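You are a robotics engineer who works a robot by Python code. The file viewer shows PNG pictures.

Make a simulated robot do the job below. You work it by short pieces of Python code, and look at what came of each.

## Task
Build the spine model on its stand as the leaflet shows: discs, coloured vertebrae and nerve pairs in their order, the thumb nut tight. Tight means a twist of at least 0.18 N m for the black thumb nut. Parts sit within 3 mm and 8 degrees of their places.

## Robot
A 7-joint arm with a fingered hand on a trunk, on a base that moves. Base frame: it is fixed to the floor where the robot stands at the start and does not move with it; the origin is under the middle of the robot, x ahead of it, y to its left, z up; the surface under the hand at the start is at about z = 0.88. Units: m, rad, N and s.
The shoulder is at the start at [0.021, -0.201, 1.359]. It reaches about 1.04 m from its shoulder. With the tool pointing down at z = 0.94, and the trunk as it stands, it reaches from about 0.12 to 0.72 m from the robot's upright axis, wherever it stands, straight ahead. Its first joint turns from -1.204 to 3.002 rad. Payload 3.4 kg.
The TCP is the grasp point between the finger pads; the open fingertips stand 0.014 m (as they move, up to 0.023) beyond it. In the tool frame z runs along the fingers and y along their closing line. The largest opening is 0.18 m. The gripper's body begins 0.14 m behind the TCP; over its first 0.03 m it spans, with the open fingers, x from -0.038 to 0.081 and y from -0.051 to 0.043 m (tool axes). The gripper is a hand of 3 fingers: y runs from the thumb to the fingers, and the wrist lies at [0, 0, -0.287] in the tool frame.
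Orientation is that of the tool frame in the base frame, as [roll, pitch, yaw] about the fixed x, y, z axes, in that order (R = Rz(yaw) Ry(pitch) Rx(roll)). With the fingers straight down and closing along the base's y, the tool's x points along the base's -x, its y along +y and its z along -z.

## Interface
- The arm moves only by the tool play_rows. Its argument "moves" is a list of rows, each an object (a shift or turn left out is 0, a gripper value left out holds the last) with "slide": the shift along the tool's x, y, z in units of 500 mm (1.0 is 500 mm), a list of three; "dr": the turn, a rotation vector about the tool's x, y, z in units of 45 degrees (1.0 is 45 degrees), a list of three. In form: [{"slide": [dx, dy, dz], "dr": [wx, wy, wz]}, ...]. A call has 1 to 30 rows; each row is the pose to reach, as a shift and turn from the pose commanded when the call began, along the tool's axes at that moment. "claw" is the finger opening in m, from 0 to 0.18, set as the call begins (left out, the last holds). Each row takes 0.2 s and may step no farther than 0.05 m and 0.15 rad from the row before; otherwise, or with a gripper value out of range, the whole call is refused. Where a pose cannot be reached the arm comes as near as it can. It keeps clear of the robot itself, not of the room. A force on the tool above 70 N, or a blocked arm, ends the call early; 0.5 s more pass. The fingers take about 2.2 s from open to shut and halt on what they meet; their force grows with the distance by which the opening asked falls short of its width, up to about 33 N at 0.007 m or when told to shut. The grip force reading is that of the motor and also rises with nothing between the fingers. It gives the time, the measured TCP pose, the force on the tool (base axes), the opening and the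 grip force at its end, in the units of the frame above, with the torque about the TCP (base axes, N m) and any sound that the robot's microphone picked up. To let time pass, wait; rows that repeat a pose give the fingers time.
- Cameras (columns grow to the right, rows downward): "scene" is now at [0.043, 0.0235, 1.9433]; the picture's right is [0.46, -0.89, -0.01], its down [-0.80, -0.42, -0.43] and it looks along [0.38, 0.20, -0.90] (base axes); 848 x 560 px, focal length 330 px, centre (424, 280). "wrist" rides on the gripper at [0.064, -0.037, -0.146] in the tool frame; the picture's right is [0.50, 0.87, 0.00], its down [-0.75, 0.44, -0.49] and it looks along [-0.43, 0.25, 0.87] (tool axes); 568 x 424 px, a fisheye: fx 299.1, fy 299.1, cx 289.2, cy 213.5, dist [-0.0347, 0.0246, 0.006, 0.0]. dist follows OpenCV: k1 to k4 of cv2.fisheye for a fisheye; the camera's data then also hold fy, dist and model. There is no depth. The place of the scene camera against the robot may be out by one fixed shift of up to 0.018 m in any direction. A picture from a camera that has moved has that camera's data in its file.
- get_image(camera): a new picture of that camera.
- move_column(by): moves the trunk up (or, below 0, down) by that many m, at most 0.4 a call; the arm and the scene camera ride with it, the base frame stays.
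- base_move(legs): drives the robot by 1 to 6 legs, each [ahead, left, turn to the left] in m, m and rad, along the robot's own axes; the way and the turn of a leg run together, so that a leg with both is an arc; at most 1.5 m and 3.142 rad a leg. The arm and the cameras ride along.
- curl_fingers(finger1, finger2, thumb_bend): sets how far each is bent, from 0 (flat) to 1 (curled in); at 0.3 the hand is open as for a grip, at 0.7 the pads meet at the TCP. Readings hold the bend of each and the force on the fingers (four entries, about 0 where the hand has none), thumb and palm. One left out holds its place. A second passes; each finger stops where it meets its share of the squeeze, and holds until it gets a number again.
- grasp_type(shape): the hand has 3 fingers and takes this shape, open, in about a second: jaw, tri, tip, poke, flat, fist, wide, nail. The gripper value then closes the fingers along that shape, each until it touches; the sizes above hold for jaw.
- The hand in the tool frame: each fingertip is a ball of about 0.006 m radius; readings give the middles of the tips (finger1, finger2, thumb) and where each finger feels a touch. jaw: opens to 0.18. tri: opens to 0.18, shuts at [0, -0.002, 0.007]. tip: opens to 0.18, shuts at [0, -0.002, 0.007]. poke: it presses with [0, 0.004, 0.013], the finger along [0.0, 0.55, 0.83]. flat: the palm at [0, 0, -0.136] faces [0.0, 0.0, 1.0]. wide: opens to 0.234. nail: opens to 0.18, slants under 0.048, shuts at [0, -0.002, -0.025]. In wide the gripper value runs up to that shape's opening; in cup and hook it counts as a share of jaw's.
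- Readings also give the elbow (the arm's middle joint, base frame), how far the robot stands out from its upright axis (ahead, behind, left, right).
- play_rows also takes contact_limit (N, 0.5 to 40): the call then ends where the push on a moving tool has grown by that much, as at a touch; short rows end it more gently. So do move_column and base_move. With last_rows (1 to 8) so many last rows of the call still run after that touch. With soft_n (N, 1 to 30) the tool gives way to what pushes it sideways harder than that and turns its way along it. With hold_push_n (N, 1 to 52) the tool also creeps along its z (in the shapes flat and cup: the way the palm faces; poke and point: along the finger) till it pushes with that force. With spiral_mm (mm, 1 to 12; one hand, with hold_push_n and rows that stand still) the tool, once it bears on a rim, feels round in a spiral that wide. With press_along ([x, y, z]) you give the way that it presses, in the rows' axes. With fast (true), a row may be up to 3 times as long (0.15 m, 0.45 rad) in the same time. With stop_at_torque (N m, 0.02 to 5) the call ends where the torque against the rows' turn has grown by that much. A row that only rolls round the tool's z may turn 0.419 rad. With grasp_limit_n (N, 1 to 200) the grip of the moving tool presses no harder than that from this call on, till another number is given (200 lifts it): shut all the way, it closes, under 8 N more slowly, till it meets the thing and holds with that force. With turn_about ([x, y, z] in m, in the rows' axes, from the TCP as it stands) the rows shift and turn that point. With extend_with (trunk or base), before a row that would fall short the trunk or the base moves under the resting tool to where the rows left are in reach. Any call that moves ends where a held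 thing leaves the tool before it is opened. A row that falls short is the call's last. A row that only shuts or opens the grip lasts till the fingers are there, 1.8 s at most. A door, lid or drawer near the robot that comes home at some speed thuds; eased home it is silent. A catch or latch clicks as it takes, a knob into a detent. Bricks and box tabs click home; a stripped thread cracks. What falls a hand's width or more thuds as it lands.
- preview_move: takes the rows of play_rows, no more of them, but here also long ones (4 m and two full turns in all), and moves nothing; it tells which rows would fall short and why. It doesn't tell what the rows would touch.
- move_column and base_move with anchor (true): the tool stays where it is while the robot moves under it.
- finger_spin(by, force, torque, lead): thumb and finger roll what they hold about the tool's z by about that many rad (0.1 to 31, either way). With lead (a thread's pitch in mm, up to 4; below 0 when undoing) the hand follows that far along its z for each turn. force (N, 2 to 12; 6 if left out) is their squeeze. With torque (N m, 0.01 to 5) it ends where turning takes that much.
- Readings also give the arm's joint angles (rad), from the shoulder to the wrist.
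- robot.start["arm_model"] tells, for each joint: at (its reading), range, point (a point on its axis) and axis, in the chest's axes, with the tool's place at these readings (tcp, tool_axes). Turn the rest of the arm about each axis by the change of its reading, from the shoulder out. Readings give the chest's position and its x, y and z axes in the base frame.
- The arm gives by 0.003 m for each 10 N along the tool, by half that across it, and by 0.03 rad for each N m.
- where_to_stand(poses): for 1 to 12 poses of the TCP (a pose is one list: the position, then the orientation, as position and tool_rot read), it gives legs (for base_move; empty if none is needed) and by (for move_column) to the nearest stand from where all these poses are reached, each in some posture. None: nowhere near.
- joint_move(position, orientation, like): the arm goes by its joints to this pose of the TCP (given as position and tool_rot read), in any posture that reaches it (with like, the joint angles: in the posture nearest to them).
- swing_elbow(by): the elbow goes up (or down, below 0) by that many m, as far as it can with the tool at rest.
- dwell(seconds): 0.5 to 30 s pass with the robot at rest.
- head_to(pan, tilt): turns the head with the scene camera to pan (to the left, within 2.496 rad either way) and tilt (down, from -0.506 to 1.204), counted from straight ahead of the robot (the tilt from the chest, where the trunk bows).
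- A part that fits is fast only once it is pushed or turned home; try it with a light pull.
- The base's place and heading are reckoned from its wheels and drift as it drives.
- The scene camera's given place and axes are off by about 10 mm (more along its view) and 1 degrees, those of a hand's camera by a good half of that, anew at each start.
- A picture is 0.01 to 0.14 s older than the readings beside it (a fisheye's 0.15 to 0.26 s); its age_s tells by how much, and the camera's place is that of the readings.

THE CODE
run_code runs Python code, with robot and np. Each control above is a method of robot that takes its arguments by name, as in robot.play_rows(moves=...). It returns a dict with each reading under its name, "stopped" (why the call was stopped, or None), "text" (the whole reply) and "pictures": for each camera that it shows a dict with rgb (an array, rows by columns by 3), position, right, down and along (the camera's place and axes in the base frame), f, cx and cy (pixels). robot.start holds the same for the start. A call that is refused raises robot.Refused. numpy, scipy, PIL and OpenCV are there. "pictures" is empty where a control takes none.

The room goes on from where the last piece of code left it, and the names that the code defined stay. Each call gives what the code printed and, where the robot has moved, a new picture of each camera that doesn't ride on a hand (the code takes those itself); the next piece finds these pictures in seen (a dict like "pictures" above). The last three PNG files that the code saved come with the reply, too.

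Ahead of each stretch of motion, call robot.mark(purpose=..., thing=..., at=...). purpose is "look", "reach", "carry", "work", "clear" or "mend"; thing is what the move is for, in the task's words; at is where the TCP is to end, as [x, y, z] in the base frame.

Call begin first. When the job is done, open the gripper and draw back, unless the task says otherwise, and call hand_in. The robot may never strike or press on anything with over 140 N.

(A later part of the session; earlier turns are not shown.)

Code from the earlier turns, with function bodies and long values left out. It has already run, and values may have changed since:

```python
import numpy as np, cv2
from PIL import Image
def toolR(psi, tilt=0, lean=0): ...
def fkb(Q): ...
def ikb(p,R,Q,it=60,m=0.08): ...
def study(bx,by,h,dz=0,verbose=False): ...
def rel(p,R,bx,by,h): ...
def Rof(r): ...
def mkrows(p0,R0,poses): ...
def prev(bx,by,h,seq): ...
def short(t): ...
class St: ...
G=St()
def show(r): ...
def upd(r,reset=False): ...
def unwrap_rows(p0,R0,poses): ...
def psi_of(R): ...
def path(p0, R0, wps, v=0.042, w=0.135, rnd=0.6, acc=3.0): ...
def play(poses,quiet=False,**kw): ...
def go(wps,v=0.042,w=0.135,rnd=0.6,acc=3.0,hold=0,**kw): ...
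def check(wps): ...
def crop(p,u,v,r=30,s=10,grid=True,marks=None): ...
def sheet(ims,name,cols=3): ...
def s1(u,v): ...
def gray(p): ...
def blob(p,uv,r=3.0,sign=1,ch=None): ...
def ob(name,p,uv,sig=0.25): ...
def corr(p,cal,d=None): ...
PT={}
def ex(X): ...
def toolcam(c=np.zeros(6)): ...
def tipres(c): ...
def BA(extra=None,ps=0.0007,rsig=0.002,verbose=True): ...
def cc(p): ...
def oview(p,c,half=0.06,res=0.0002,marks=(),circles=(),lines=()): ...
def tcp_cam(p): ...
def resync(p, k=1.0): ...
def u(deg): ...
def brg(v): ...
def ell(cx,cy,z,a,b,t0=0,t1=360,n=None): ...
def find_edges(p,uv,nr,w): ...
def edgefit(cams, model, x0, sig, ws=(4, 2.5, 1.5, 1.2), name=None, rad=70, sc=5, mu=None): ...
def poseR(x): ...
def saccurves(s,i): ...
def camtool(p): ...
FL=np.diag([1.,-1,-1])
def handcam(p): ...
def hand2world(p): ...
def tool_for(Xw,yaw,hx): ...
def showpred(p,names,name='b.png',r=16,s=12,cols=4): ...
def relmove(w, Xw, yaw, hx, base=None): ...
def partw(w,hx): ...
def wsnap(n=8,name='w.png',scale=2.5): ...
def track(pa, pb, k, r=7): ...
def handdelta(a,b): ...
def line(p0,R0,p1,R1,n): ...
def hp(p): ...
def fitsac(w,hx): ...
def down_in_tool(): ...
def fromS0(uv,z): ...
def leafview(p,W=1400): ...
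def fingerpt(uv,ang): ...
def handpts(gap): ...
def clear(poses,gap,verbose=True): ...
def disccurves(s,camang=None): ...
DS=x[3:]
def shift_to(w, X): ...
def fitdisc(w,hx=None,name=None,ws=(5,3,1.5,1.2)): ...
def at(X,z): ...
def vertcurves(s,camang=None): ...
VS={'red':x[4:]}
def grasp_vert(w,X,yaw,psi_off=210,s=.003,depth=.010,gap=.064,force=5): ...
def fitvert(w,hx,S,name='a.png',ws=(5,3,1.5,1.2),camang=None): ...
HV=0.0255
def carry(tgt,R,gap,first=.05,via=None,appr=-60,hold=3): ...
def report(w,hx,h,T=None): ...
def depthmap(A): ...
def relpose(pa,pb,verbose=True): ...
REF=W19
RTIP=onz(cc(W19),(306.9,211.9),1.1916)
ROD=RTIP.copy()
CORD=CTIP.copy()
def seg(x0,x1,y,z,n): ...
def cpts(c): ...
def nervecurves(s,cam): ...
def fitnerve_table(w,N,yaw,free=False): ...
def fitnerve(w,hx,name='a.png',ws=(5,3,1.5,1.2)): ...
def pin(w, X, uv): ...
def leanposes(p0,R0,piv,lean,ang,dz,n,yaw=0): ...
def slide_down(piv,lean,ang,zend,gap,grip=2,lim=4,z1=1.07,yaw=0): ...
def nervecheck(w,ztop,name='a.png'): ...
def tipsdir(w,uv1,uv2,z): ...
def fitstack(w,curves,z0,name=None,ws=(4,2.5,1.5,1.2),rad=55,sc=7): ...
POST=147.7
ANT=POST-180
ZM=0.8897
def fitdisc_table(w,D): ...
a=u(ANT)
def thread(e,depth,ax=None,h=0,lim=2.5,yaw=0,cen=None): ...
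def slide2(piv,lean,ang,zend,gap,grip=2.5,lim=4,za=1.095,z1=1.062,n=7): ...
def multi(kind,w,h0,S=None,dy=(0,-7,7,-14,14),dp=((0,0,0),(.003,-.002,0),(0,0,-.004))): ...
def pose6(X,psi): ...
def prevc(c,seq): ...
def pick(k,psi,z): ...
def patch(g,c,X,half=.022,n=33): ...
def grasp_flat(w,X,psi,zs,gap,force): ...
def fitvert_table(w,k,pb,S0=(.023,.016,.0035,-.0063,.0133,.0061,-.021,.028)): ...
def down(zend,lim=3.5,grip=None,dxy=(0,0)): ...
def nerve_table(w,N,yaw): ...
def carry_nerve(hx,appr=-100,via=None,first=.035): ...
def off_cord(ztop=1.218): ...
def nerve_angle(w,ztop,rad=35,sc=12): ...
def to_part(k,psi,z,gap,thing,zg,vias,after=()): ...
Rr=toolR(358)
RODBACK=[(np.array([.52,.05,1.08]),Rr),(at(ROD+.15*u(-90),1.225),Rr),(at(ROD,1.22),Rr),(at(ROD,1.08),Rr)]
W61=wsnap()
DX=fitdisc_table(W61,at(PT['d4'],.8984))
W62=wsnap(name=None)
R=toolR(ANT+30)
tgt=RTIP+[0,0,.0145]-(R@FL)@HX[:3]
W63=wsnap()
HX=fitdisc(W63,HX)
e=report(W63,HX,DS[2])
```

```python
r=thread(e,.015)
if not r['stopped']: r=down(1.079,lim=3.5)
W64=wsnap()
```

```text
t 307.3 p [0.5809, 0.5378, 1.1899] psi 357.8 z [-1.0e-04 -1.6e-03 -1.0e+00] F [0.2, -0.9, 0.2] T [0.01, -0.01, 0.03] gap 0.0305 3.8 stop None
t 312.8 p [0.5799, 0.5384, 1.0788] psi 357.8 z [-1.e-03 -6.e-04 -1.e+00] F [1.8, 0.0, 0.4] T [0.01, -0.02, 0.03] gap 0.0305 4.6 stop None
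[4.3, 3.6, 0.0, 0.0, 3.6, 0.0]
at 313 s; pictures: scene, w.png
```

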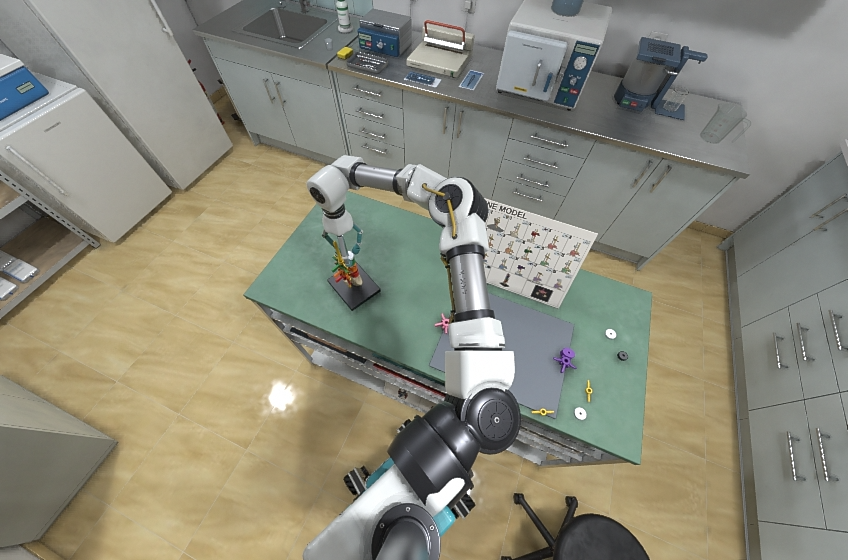

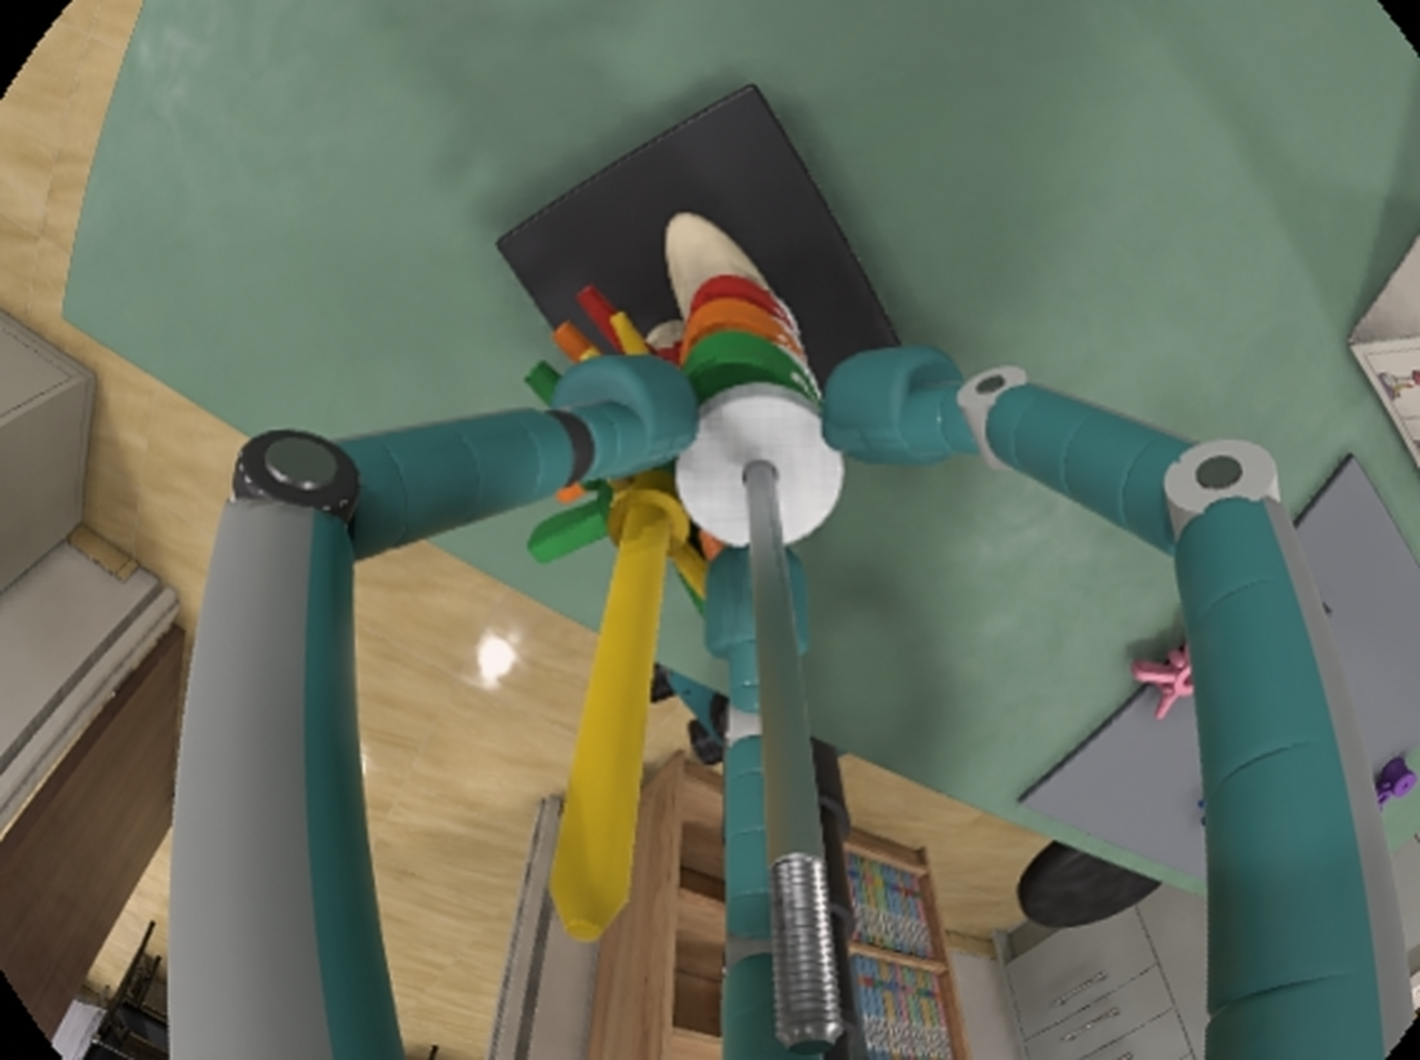

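```python
def leave_rod(thing,gap,up):
    p0=G.pc.copy();R0=G.Rc.copy();v=[(p0+[0,0,up],R0),(p0+[0,0,up+.012]+.07*a,R0)]
    robot.mark(purpose='clear',thing=thing,at=[float(x) for x in v[1][0]])
    r=play([(G.pc,G.Rc)]*2,claw=gap); print(r['finger forces']);return v
v=leave_rod('disc 4',.044,.018)
pb=190
r=to_part(PT['blue']+.003*u(pb),pb+210,.975,.044,'blue vertebra (L2)',.912,v+[(np.array([.60,.33,1.10]),toolR(368))],RODBACK)
W65=wsnap();VX=fitvert_table(W65,'blue',pb,S0=(.0215,.015,.0035,-.0064,.0133,.0061,-.021,.028))
Image.fromarray(W64['rgb'][325:424,290:355]).resize((650,990),Image.BICUBIC).save('b.png')
```

```text
t 314.1 p [0.5802, 0.5381, 1.0782] psi 357.8 z [-2.e-03 -5.e-04 -1.e+00] F [0.7, 0.8, 0.1] T [-0.01, -0.03, -0.02] gap 0.0434 0.1 stop None
[0.1, 0.0, 0.1, 0.0, 0.0, 0.0]
clear {'rod': 0.017, 'cord': 0.017, 'leaf': 0.217, 'table': 0.08}
17 every row is in reach
t 319.0 p [0.4747, 0.0062, 0.9749] psi 40.0 z [-0.0027 -0.003  -1.    ] F [-0.4, -0.2, -0.4] T [-0.03, 0.03, 0.02] gap 0.0431 0.0 stop None
[-0.979, 0.649, 1.134, 2.265, -1.969, 1.826, -1.436] [0.2604, -0.2711, 1.1896]
blue [0.4776 0.0042 0.9155] 192.4 [ 0.0214  0.0153  0.0035 -0.0063  0.0129  0.0062 -0.0223  0.028 ] 0.81 1
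at 319 s; pictures: scene, w.png, tmp.png, b.png
```

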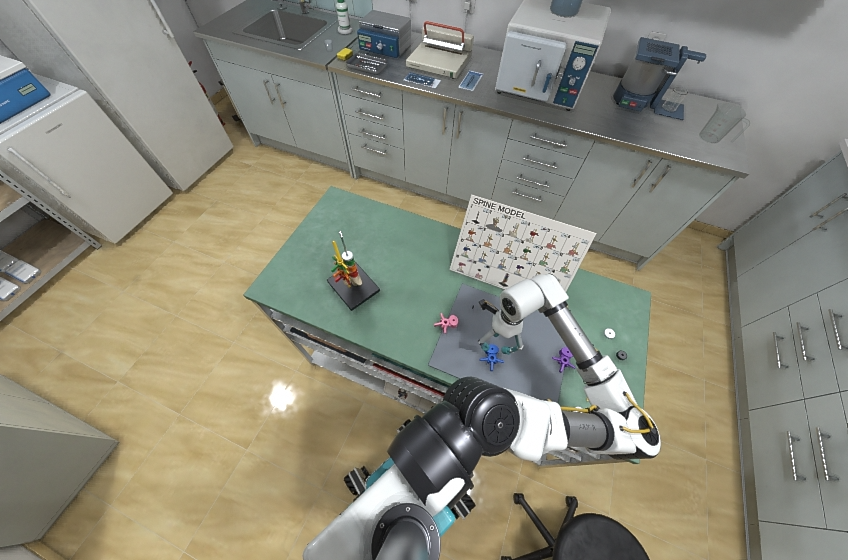

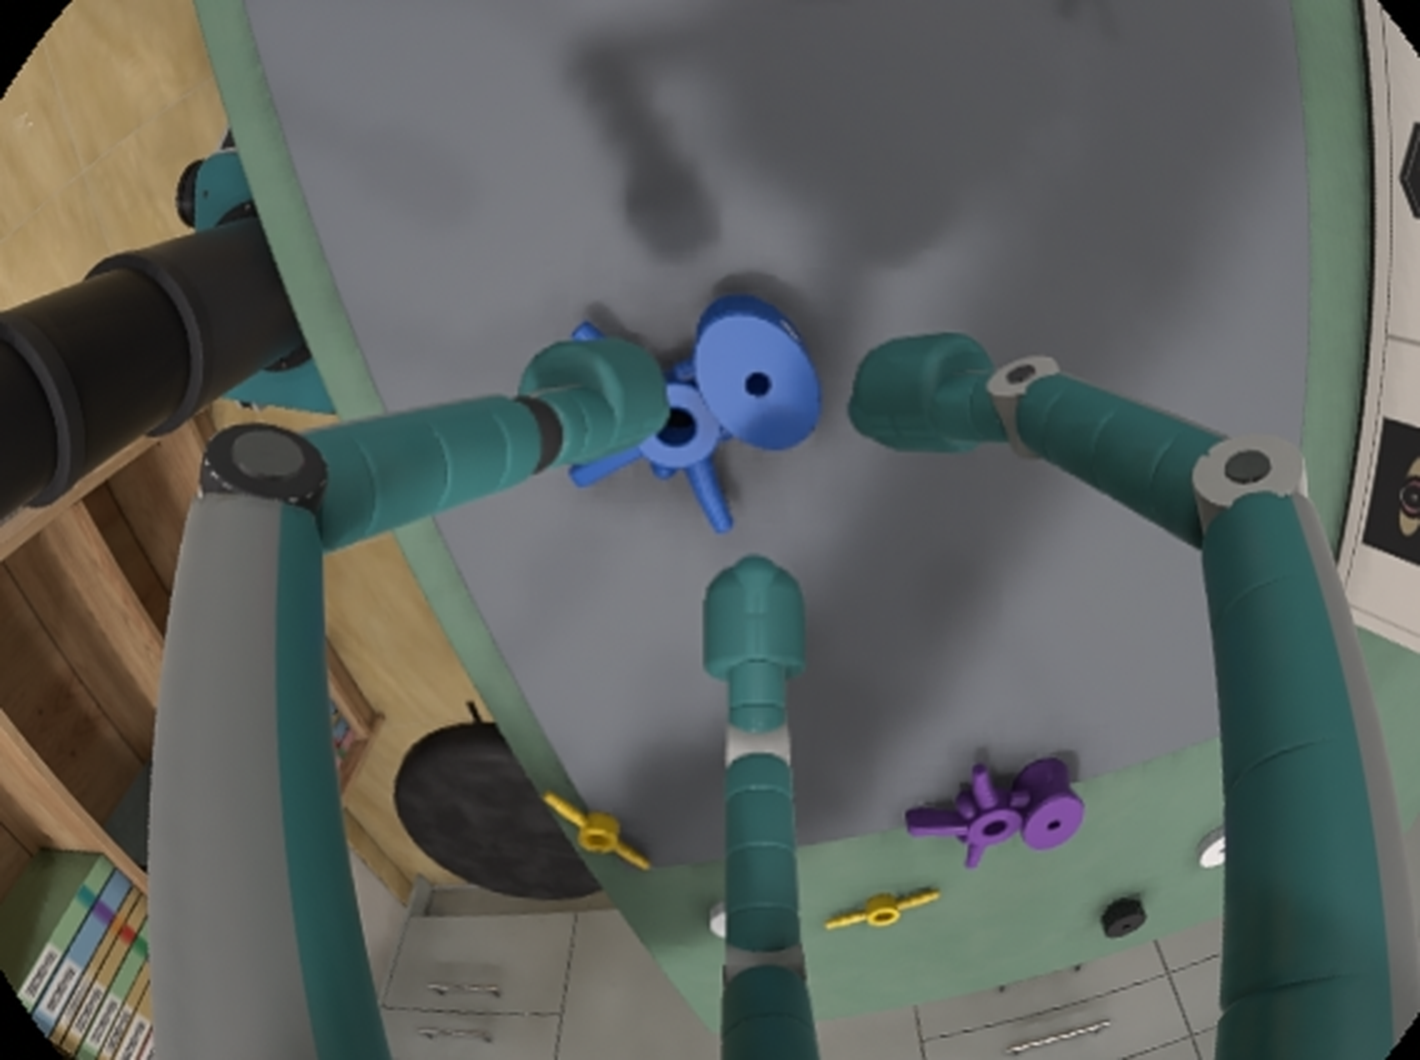

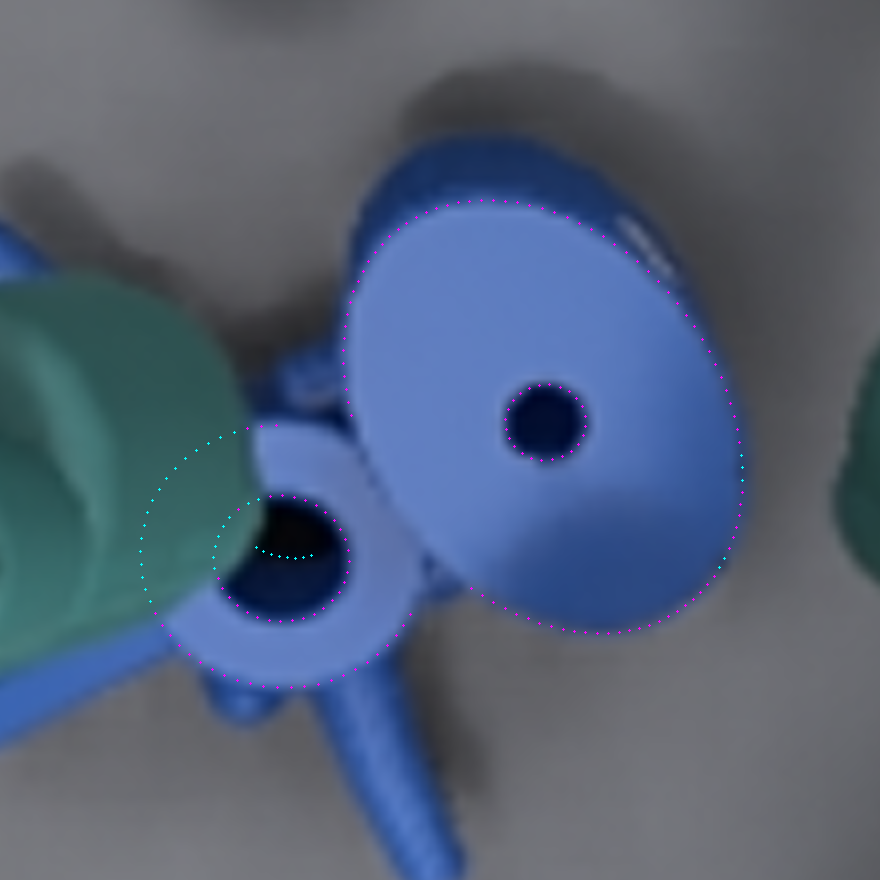

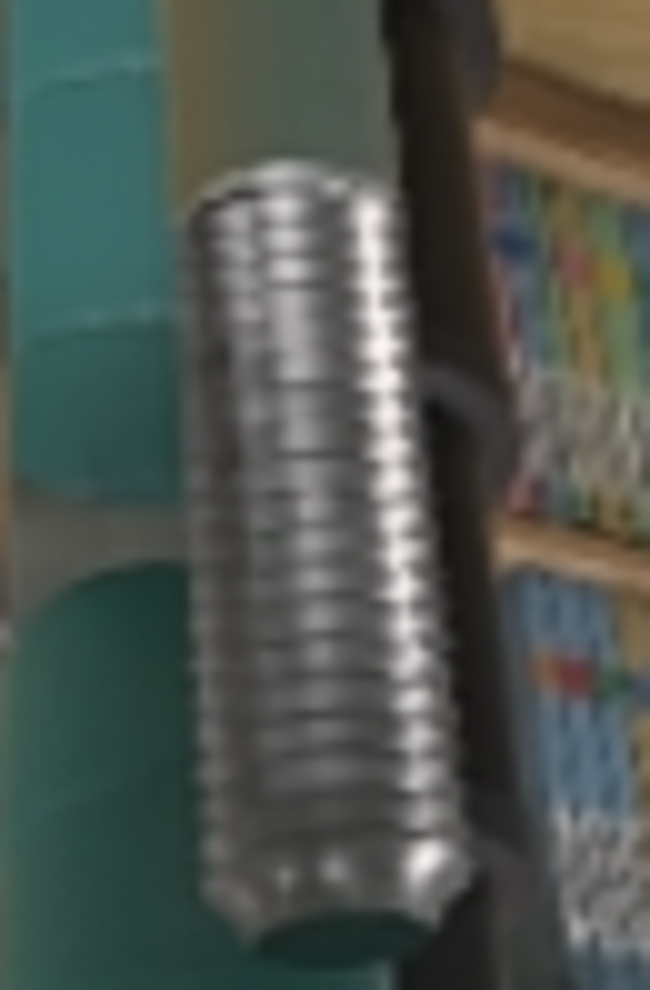

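```python
VS['blue'][6]=-.021
r=grasp_vert(W65,VX[:3],np.degrees(VX[3]),gap=.056,depth=.0115,force=6)
W66=wsnap(name=None); HX=multi('v',W66,np.r_[.002*u(-30)[:2],.0045,0,0,np.radians(149)],VS['blue'])
```

```text
t 320.5 p [0.4736, 0.0036, 0.9107] psi 42.5 z [ 4.7e-03  8.0e-04 -1.0e+00] F [0.0, 0.2, -0.4] T [0.0, -0.05, -0.02] gap 0.055 0.1 stop None
t 322.0 p [0.4736, 0.0036, 0.9107] psi 42.5 z [ 0.0076  0.0021 -1.    ] F [0.2, -0.5, -0.4] T [0.0, -0.03, 0.04] gap 0.0336 6.0 stop None
[5.7, 5.6, 0.1, 0.0, 5.3, 0.1] [[0.0204, 0.0119, 0.0074], [-0.0192, 0.0098, 0.0062], [0.0002, -0.0242, 0.0062]] [[0.0167, 0.008, 0.0076], [-0.0149, 0.009, 0.0069], [0.0018, -0.0192, 0.0062]]
vert [ 2.7 -1.   5.2] [  0.7   0.3 149.9] [0.2 0.2 0.1] [(np.float64(0.94), 0.24)]
at 322 s; pictures: scene, a.png
```

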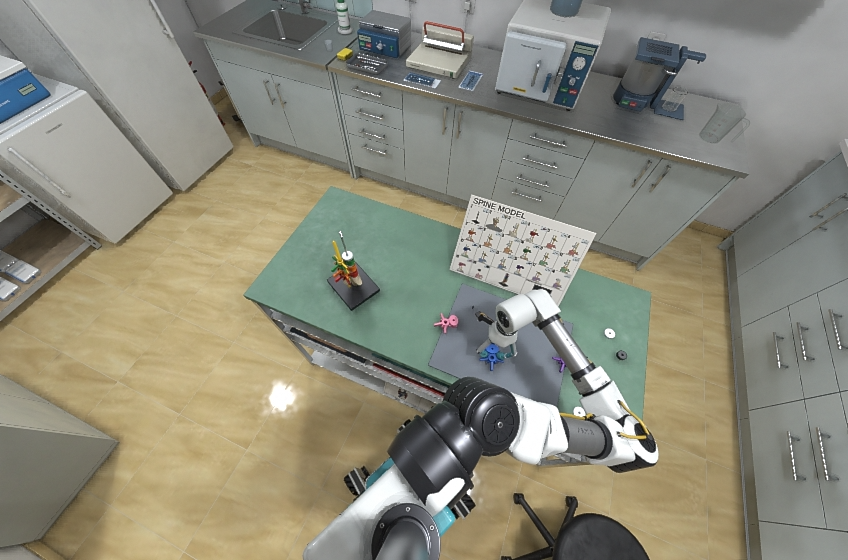

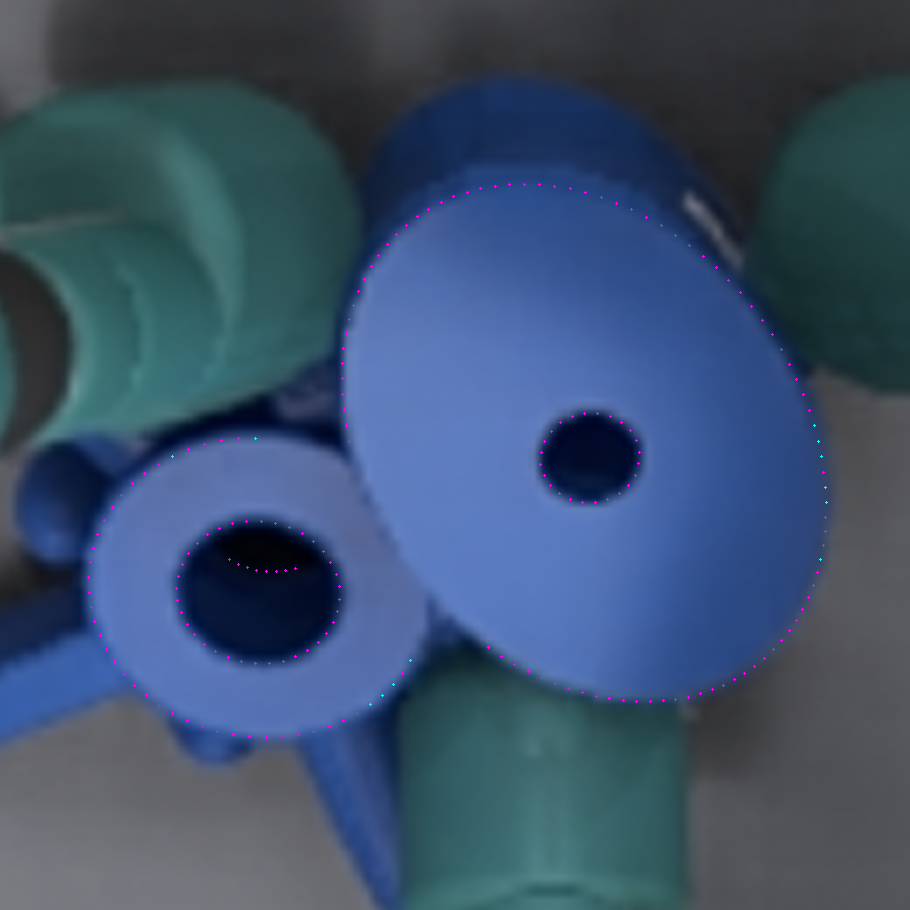

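```python
tgt,R=tool_for(RTIP+[0,0,HV+.008],POST,np.r_[HX[:3],0,0,HX[5]])
robot.mark(purpose='carry',thing='blue vertebra (L2)',at=[float(ROD[0]),float(ROD[1]),1.096])
r=carry(tgt,R,.034,first=.05,appr=-95)
W67=wsnap(); HX=multi('v',W67,HX,VS['blue']); relpose(REF,W67); e=report(W67,HX,HV)
```

```text
clear {'rod': 0.023, 'cord': 0.041, 'leaf': 0.215, 'table': 0.025}
every row is in reach 19
t 327.1 p [0.5772, 0.5384, 1.219] psi 357.9 z [ 1.e-03 -6.e-04 -1.e+00] F [-0.2, -0.3, -0.3] T [-0.02, -0.01, 0.02] gap 0.0328 6.1 stop None
vert [ 3.2 -0.6  5. ] [  0.5   1.1 150.3] [0.3 0.2 0.1] [(np.float64(0.84), 0.23)]
relpose n 79 51 med 0.59 0.57 d [-1.  -0.9  2.3  0.8  2.6 -0.6] sd [0.41 0.35 0.1  0.18 0.25 0.14]
offset [0.   1.06 6.92] axis [ 0.019 -0.009  1.   ] yaw 148.2 hand-cmd [ 0.   0.5 -0.8]
at 327 s; pictures: scene, w.png, a.png
```

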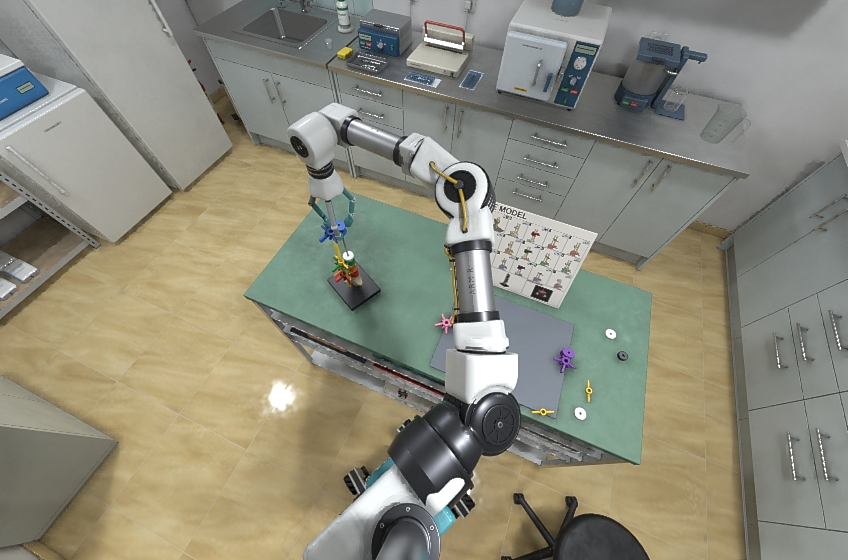

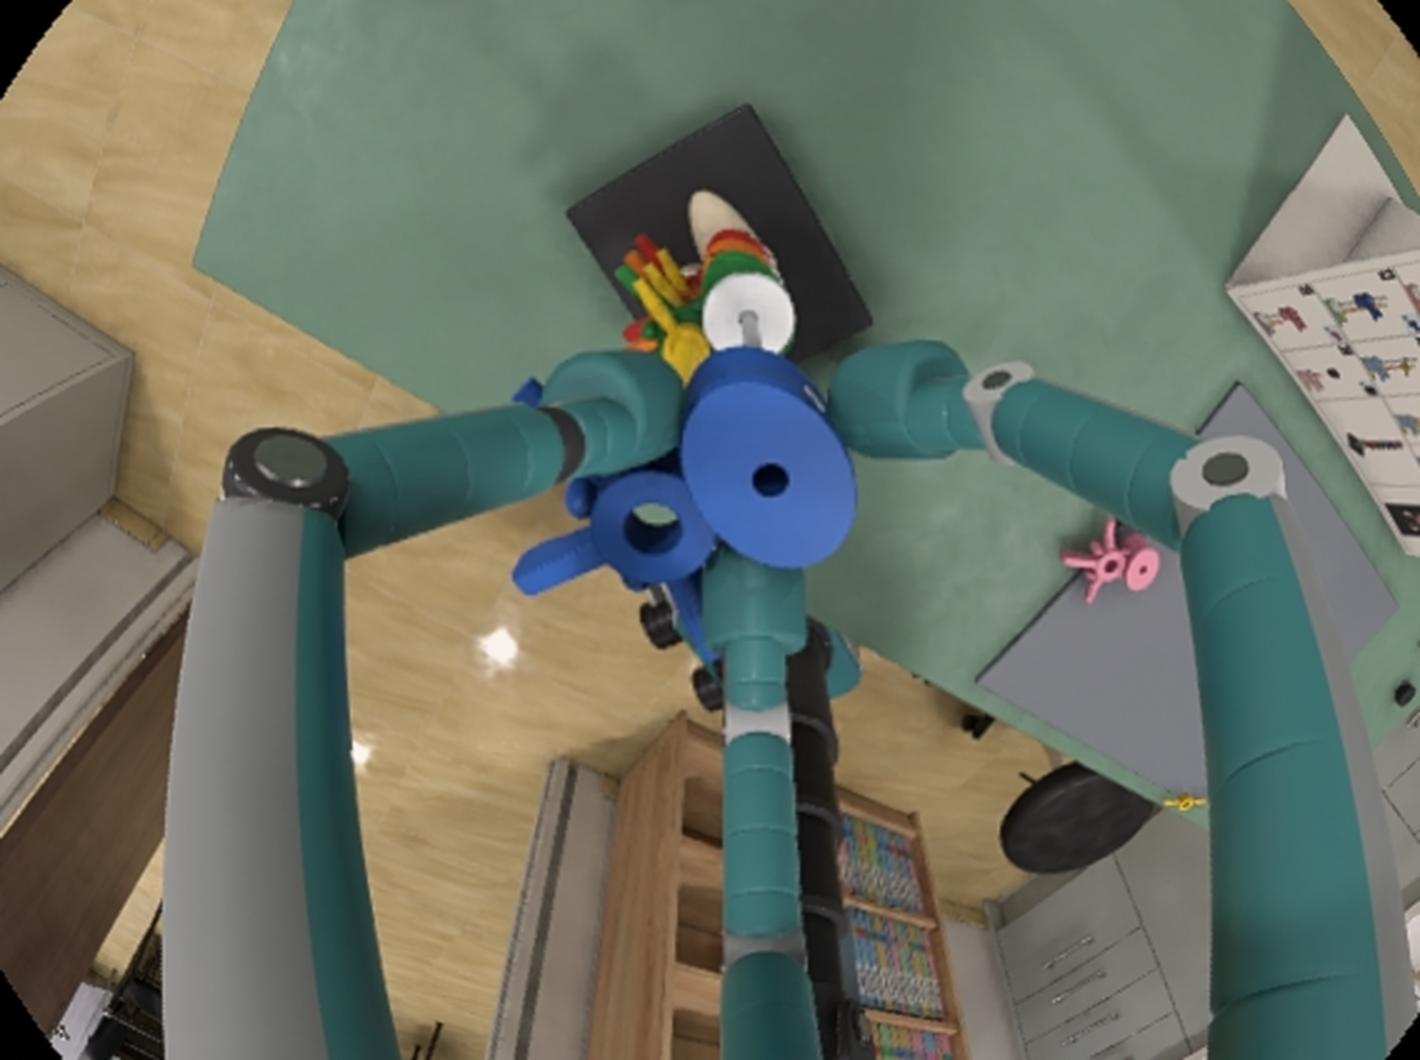

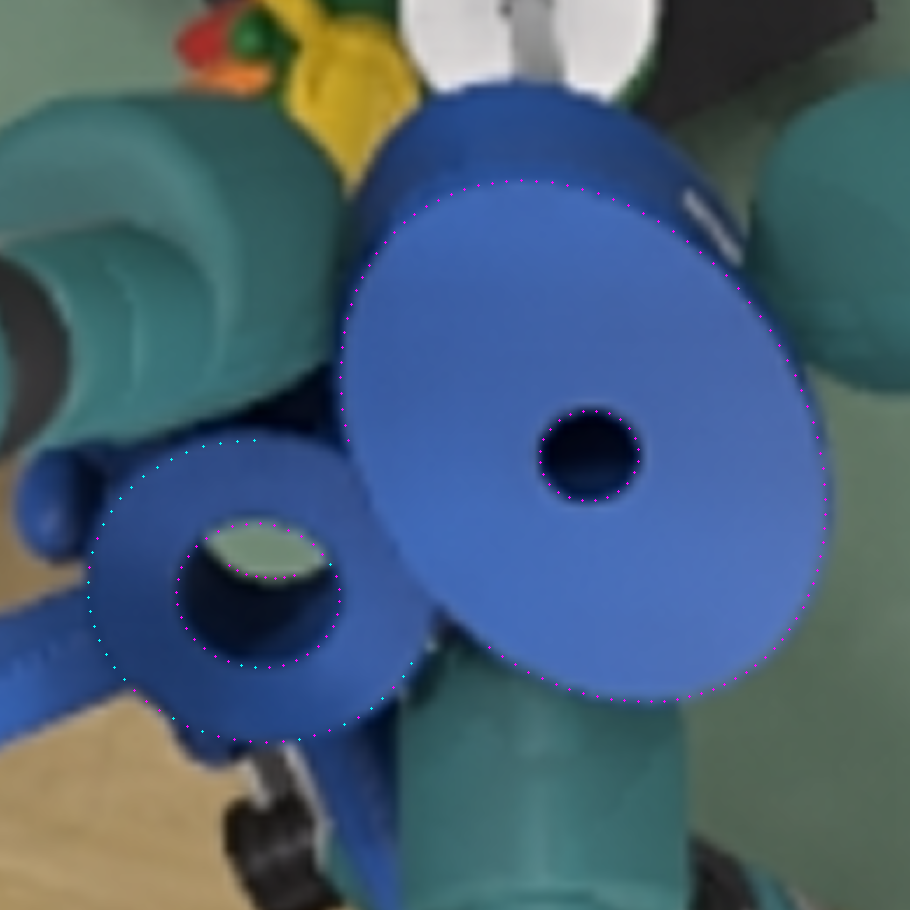

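```python
Xp,Rp=partw(W67,HX)
r=thread(e,.045,ax=Rp[:,2],h=HV)
if not r['stopped']: r=down(1.093,grip=4)
W68=wsnap()
```

```text
t 330.3 p [0.5773, 0.5365, 1.1684] psi 357.9 z [ 1.e-03 -6.e-04 -1.e+00] F [1.7, 2.1, -0.1] T [0.05, 0.0, 0.01] gap 0.0332 6.2 stop None
time_s: 334.6
position: [0.5769, 0.5383, 1.0953]
tool_rot: [-3.14, -0.003, -0.038]
ft_force: [0.5, 0.6, 2.5]
wrist_torque: [0.0, -0.02, -0.01]
finger_gap: 0.0343
finger_force: 3.9
shape: jaw
bend: [0.63, 0.63, 0.62]
finger forces: [4.2, 2.3, 0.0, 0.1, 3.8, 0.1]
fingertips: [[0.0204, 0.0114, 0.0062], [-0.0196, 0.0098, 0.0066], [-0.0005, -0.0231, 0.0064]]
touch: [[0.0176, 0.0092, 0.0072], [-0.0143, 0.0082, 0.0071], [0.0023, -0.0188, 0.007]]
joint angles: [-1.134, 2.47, 0.801, 1.178, -1.061, 1.278, -0.225]
elbow: [0.5179, 0.1939, 1.4759]
joints allow a turn about the tool's z of: [3.316, -2.618]
trunk travel left (down, up): [-0.467, 0.076]
robot x, y, heading: [-0.0103, 0.1539, 1.012]
stands out: [0.728, 0.287, 0.261, 0.513]
chest position: [-0.0019, 0.1521, 1.3599]
chest axes: [[0.532, 0.8467, -0.0062], [-0.8467, 0.532, 0.0045], [0.0071, 0.0029, 1.0]]
head pan, tilt: [-0.719, 1.051]
stopped in row 10: the force on the tool changed by as much as was asked; the commanded pose now lies on the row's line, as far along as the tool got
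t 334.6 p [0.5769, 0.5383, 1.0953] psi 357.8 z [ 0.0031  0.0015 -1.    ] F [0.5, 0.6, 2.5] T [0.0, -0.02, -0.01] gap 0.0343 3.9 stop stopped in row 10: the force on the tool changed by as much as was asked; the commanded pose now lies on the row's line, as far along as the tool got
[4.2, 2.3, 0.0, 0.1, 3.8, 0.1]
at 335 s; pictures: scene, w.png
```

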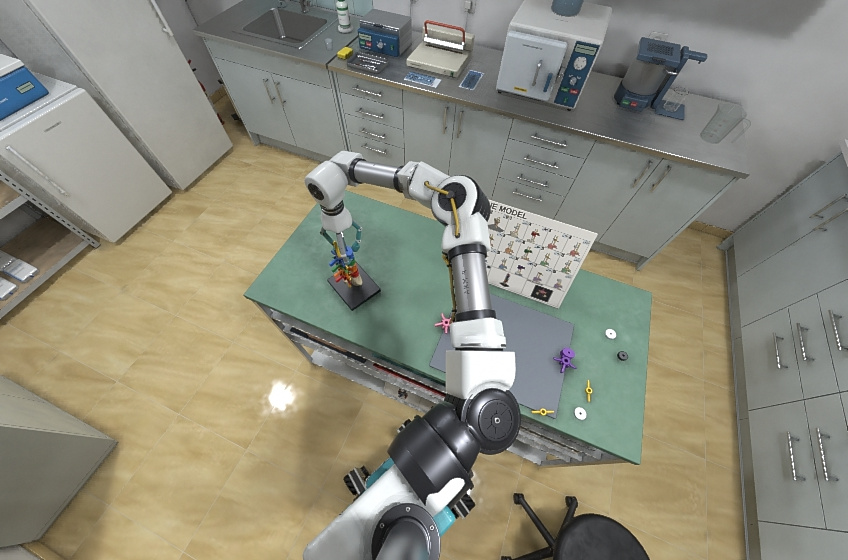

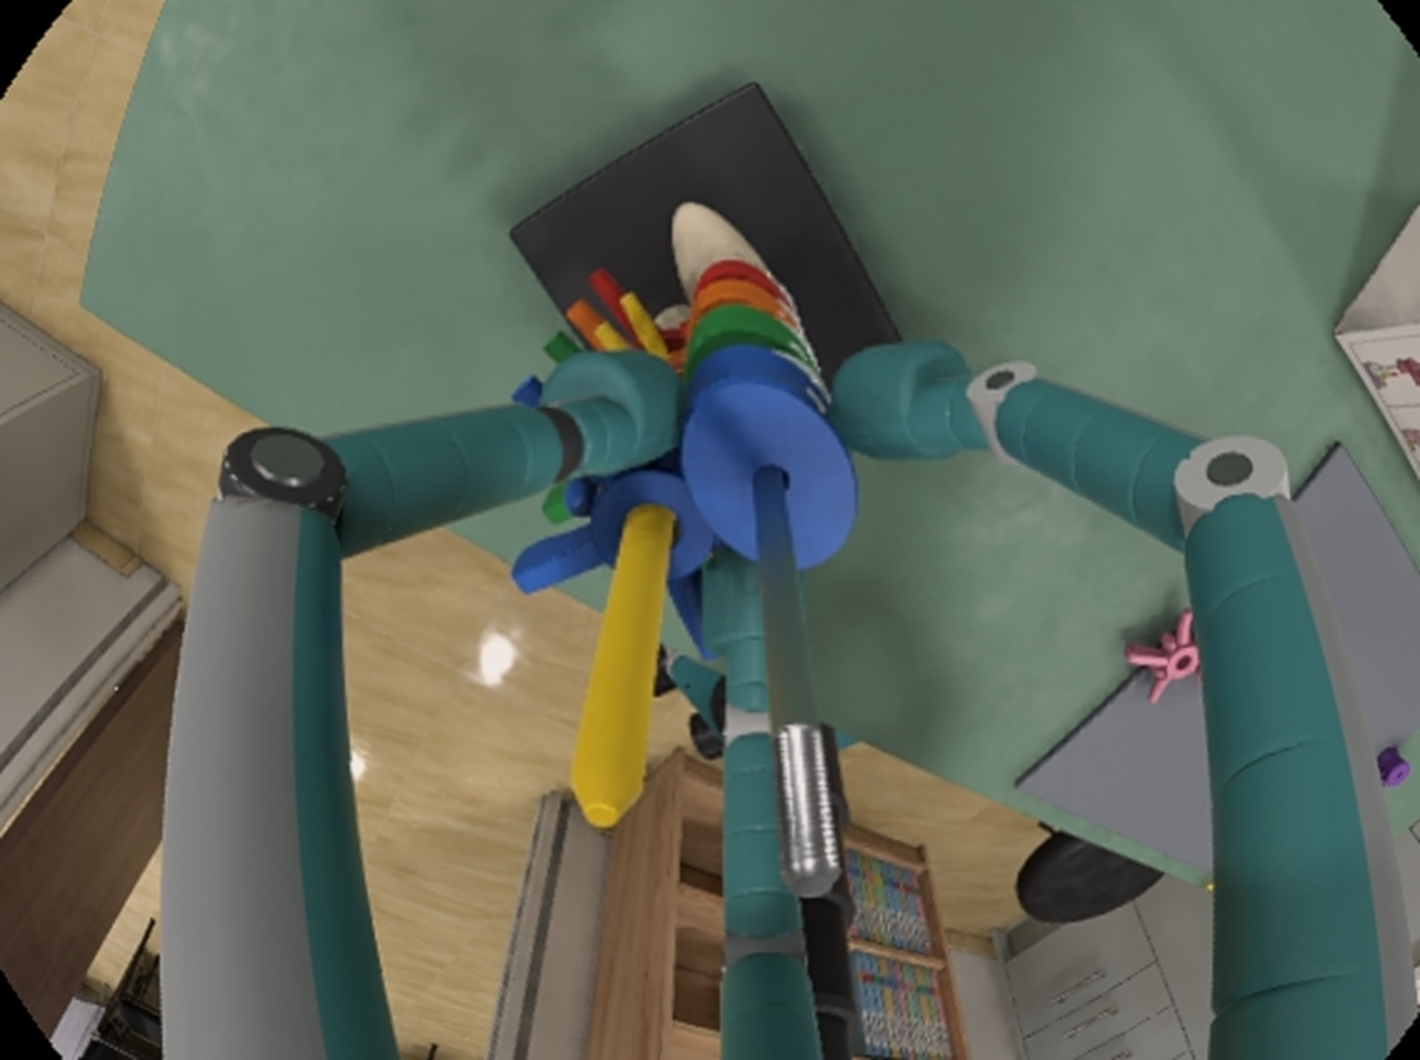

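```python
NX=nerve_table(W61,at(PT['n4'],ZM+.0107),-70);PT['n4']=NX[:3].copy();yaw=np.degrees(NX[3])
Rc=toolR(418);CORDBACK=[(np.array([.48,-.02,1.02]),toolR(345)),(at(ROD+.15*u(-100),1.215),Rc),(at(CORD,1.225),Rc),(at(CORD,1.1),Rc)]
v=leave_rod('blue vertebra (L2)',.052,.026)
r=to_part('n4',yaw+360,.938,.052,'nerve pair 4',.903,v+[(np.array([.61,.33,1.11]),toolR(350)),(np.array([.47,-.05,1.0]),toolR(308))],CORDBACK)
W69=wsnap();NX=nerve_table(W69,NX[:3],yaw)
```

```text
nerve [ 0.3347 -0.1814  0.9001] -72.0 0.82 25
t 336.2 p [0.5765, 0.5367, 1.0952] psi 357.8 z [ 1.e-03 -6.e-04 -1.e+00] F [0.6, 0.5, -0.5] T [0.01, 0.02, -0.01] gap 0.0525 0.0 stop None
[0.0, 0.0, 0.0, 0.0, 0.0, 0.0]
clear {'rod': 0.018, 'cord': 0.017, 'leaf': 0.216, 'table': 0.043}
22 every row is in reach
t 342.0 p [0.3342, -0.1817, 0.941] psi 288.0 z [-0.0024  0.0024 -1.    ] F [0.1, 0.5, -0.1] T [-0.02, 0.03, 0.01] gap 0.0529 0.1 stop None
[-1.087, -0.11, 1.459, 2.272, -2.046, 1.754, -0.298] [-0.0172, -0.2195, 1.1792]
nerve [ 0.3339 -0.1796  0.9002] -72.0 0.97 1
at 342 s; pictures: scene, w.png, tmp.png
```

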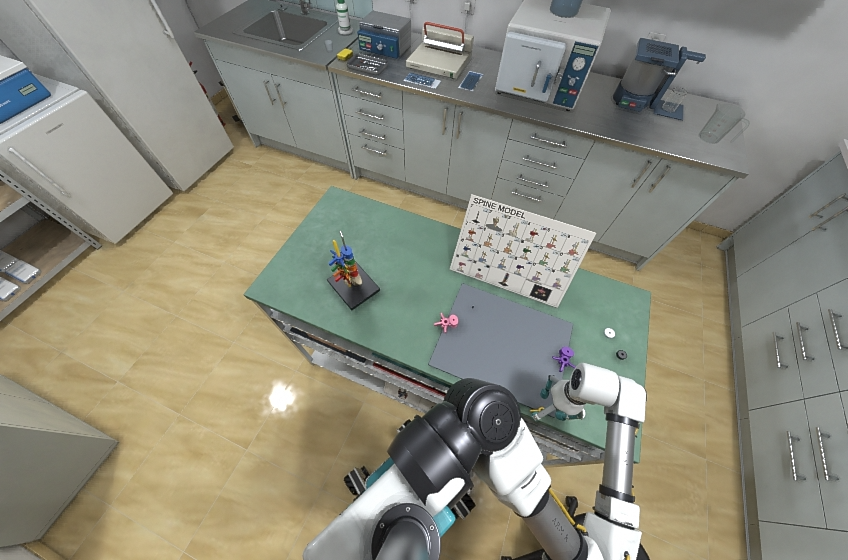

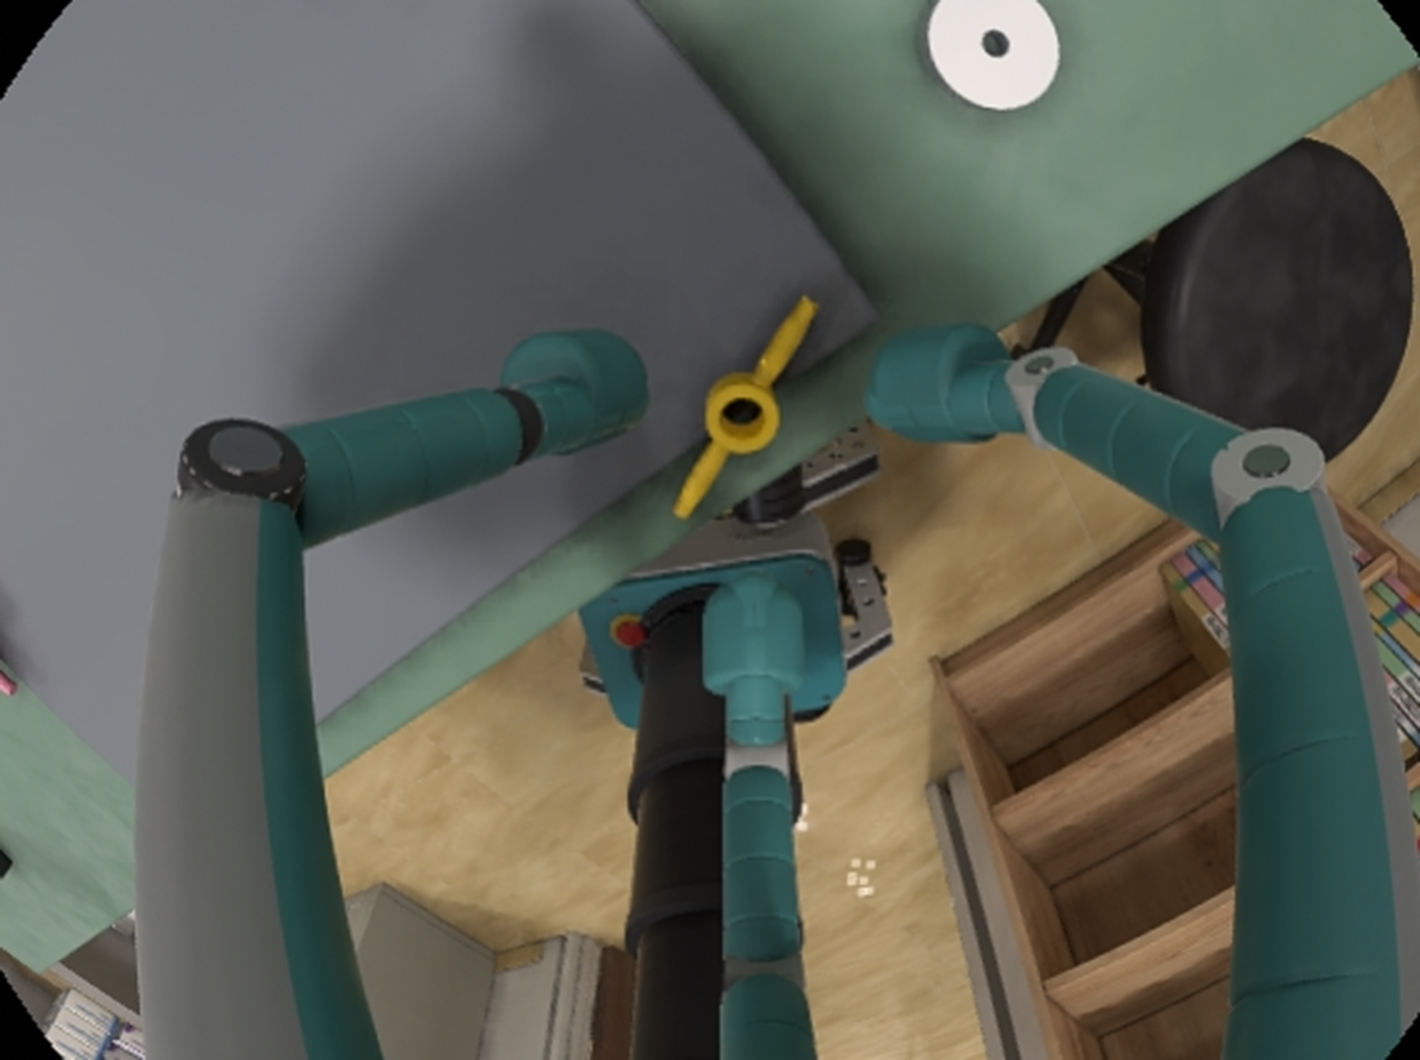

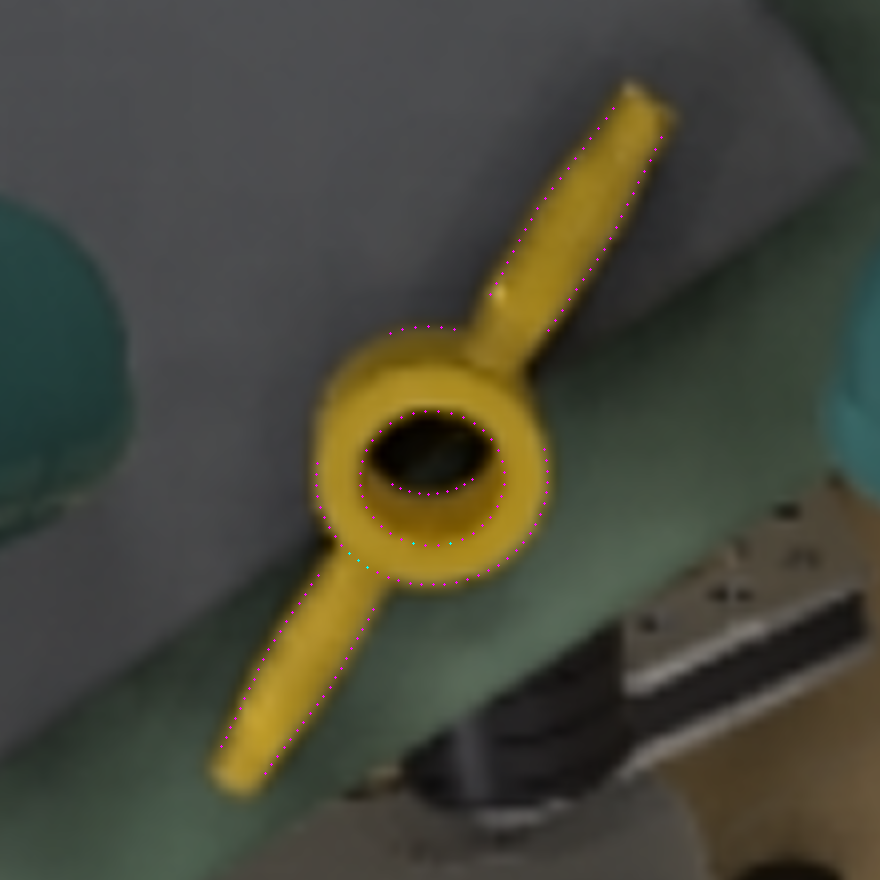

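```python
yaw=np.degrees(NX[3])
r=grasp_flat(W69,NX[:3]+.0006*u(0),yaw+360,ZM+.001,.034,3)
W70=wsnap(name=None); HX=multi('n',W70,np.array([0,0,-.003,0,0,0]))
```

```text
t 343.6 p [0.335, -0.1806, 0.903] psi 288.0 z [-0.0024  0.0024 -1.    ] F [0.4, -0.1, 1.3] T [0.04, -0.06, -0.01] gap 0.0327 0.1 stop None
[0.0, 0.0, 0.0, 0.0, 0.8, 0.0]
t 344.3 p [0.3364, -0.1788, 0.9039] psi 288.0 z [-0.0024  0.0024 -1.    ] F [0.6, -0.1, -0.2] T [0.04, -0.01, 0.02] gap 0.0326 0.1 stop None
t 345.9 p [0.3365, -0.1792, 0.9039] psi 288.0 z [-0.0024  0.0024 -1.    ] F [0.0, 0.1, 1.8] T [0.0, -0.03, -0.04] gap 0.0135 3.0 stop None
[2.1, 3.0, 0.0, 0.0, 3.1, 0.0] [[0.0116, 0.0073, 0.0072], [-0.0116, 0.0081, 0.0065], [-0.0004, -0.0137, 0.0072]] [[0.0069, 0.0036, 0.0069], [-0.009, 0.0051, 0.0079], [0.0, -0.0094, 0.0073]]
nerve [-1.6  0.1 -3.5] [-0.   0.2  4.1] [0.5 0.4 0.1] [(np.float64(0.79), 0.22)]
at 346 s; pictures: scene, a.png
```

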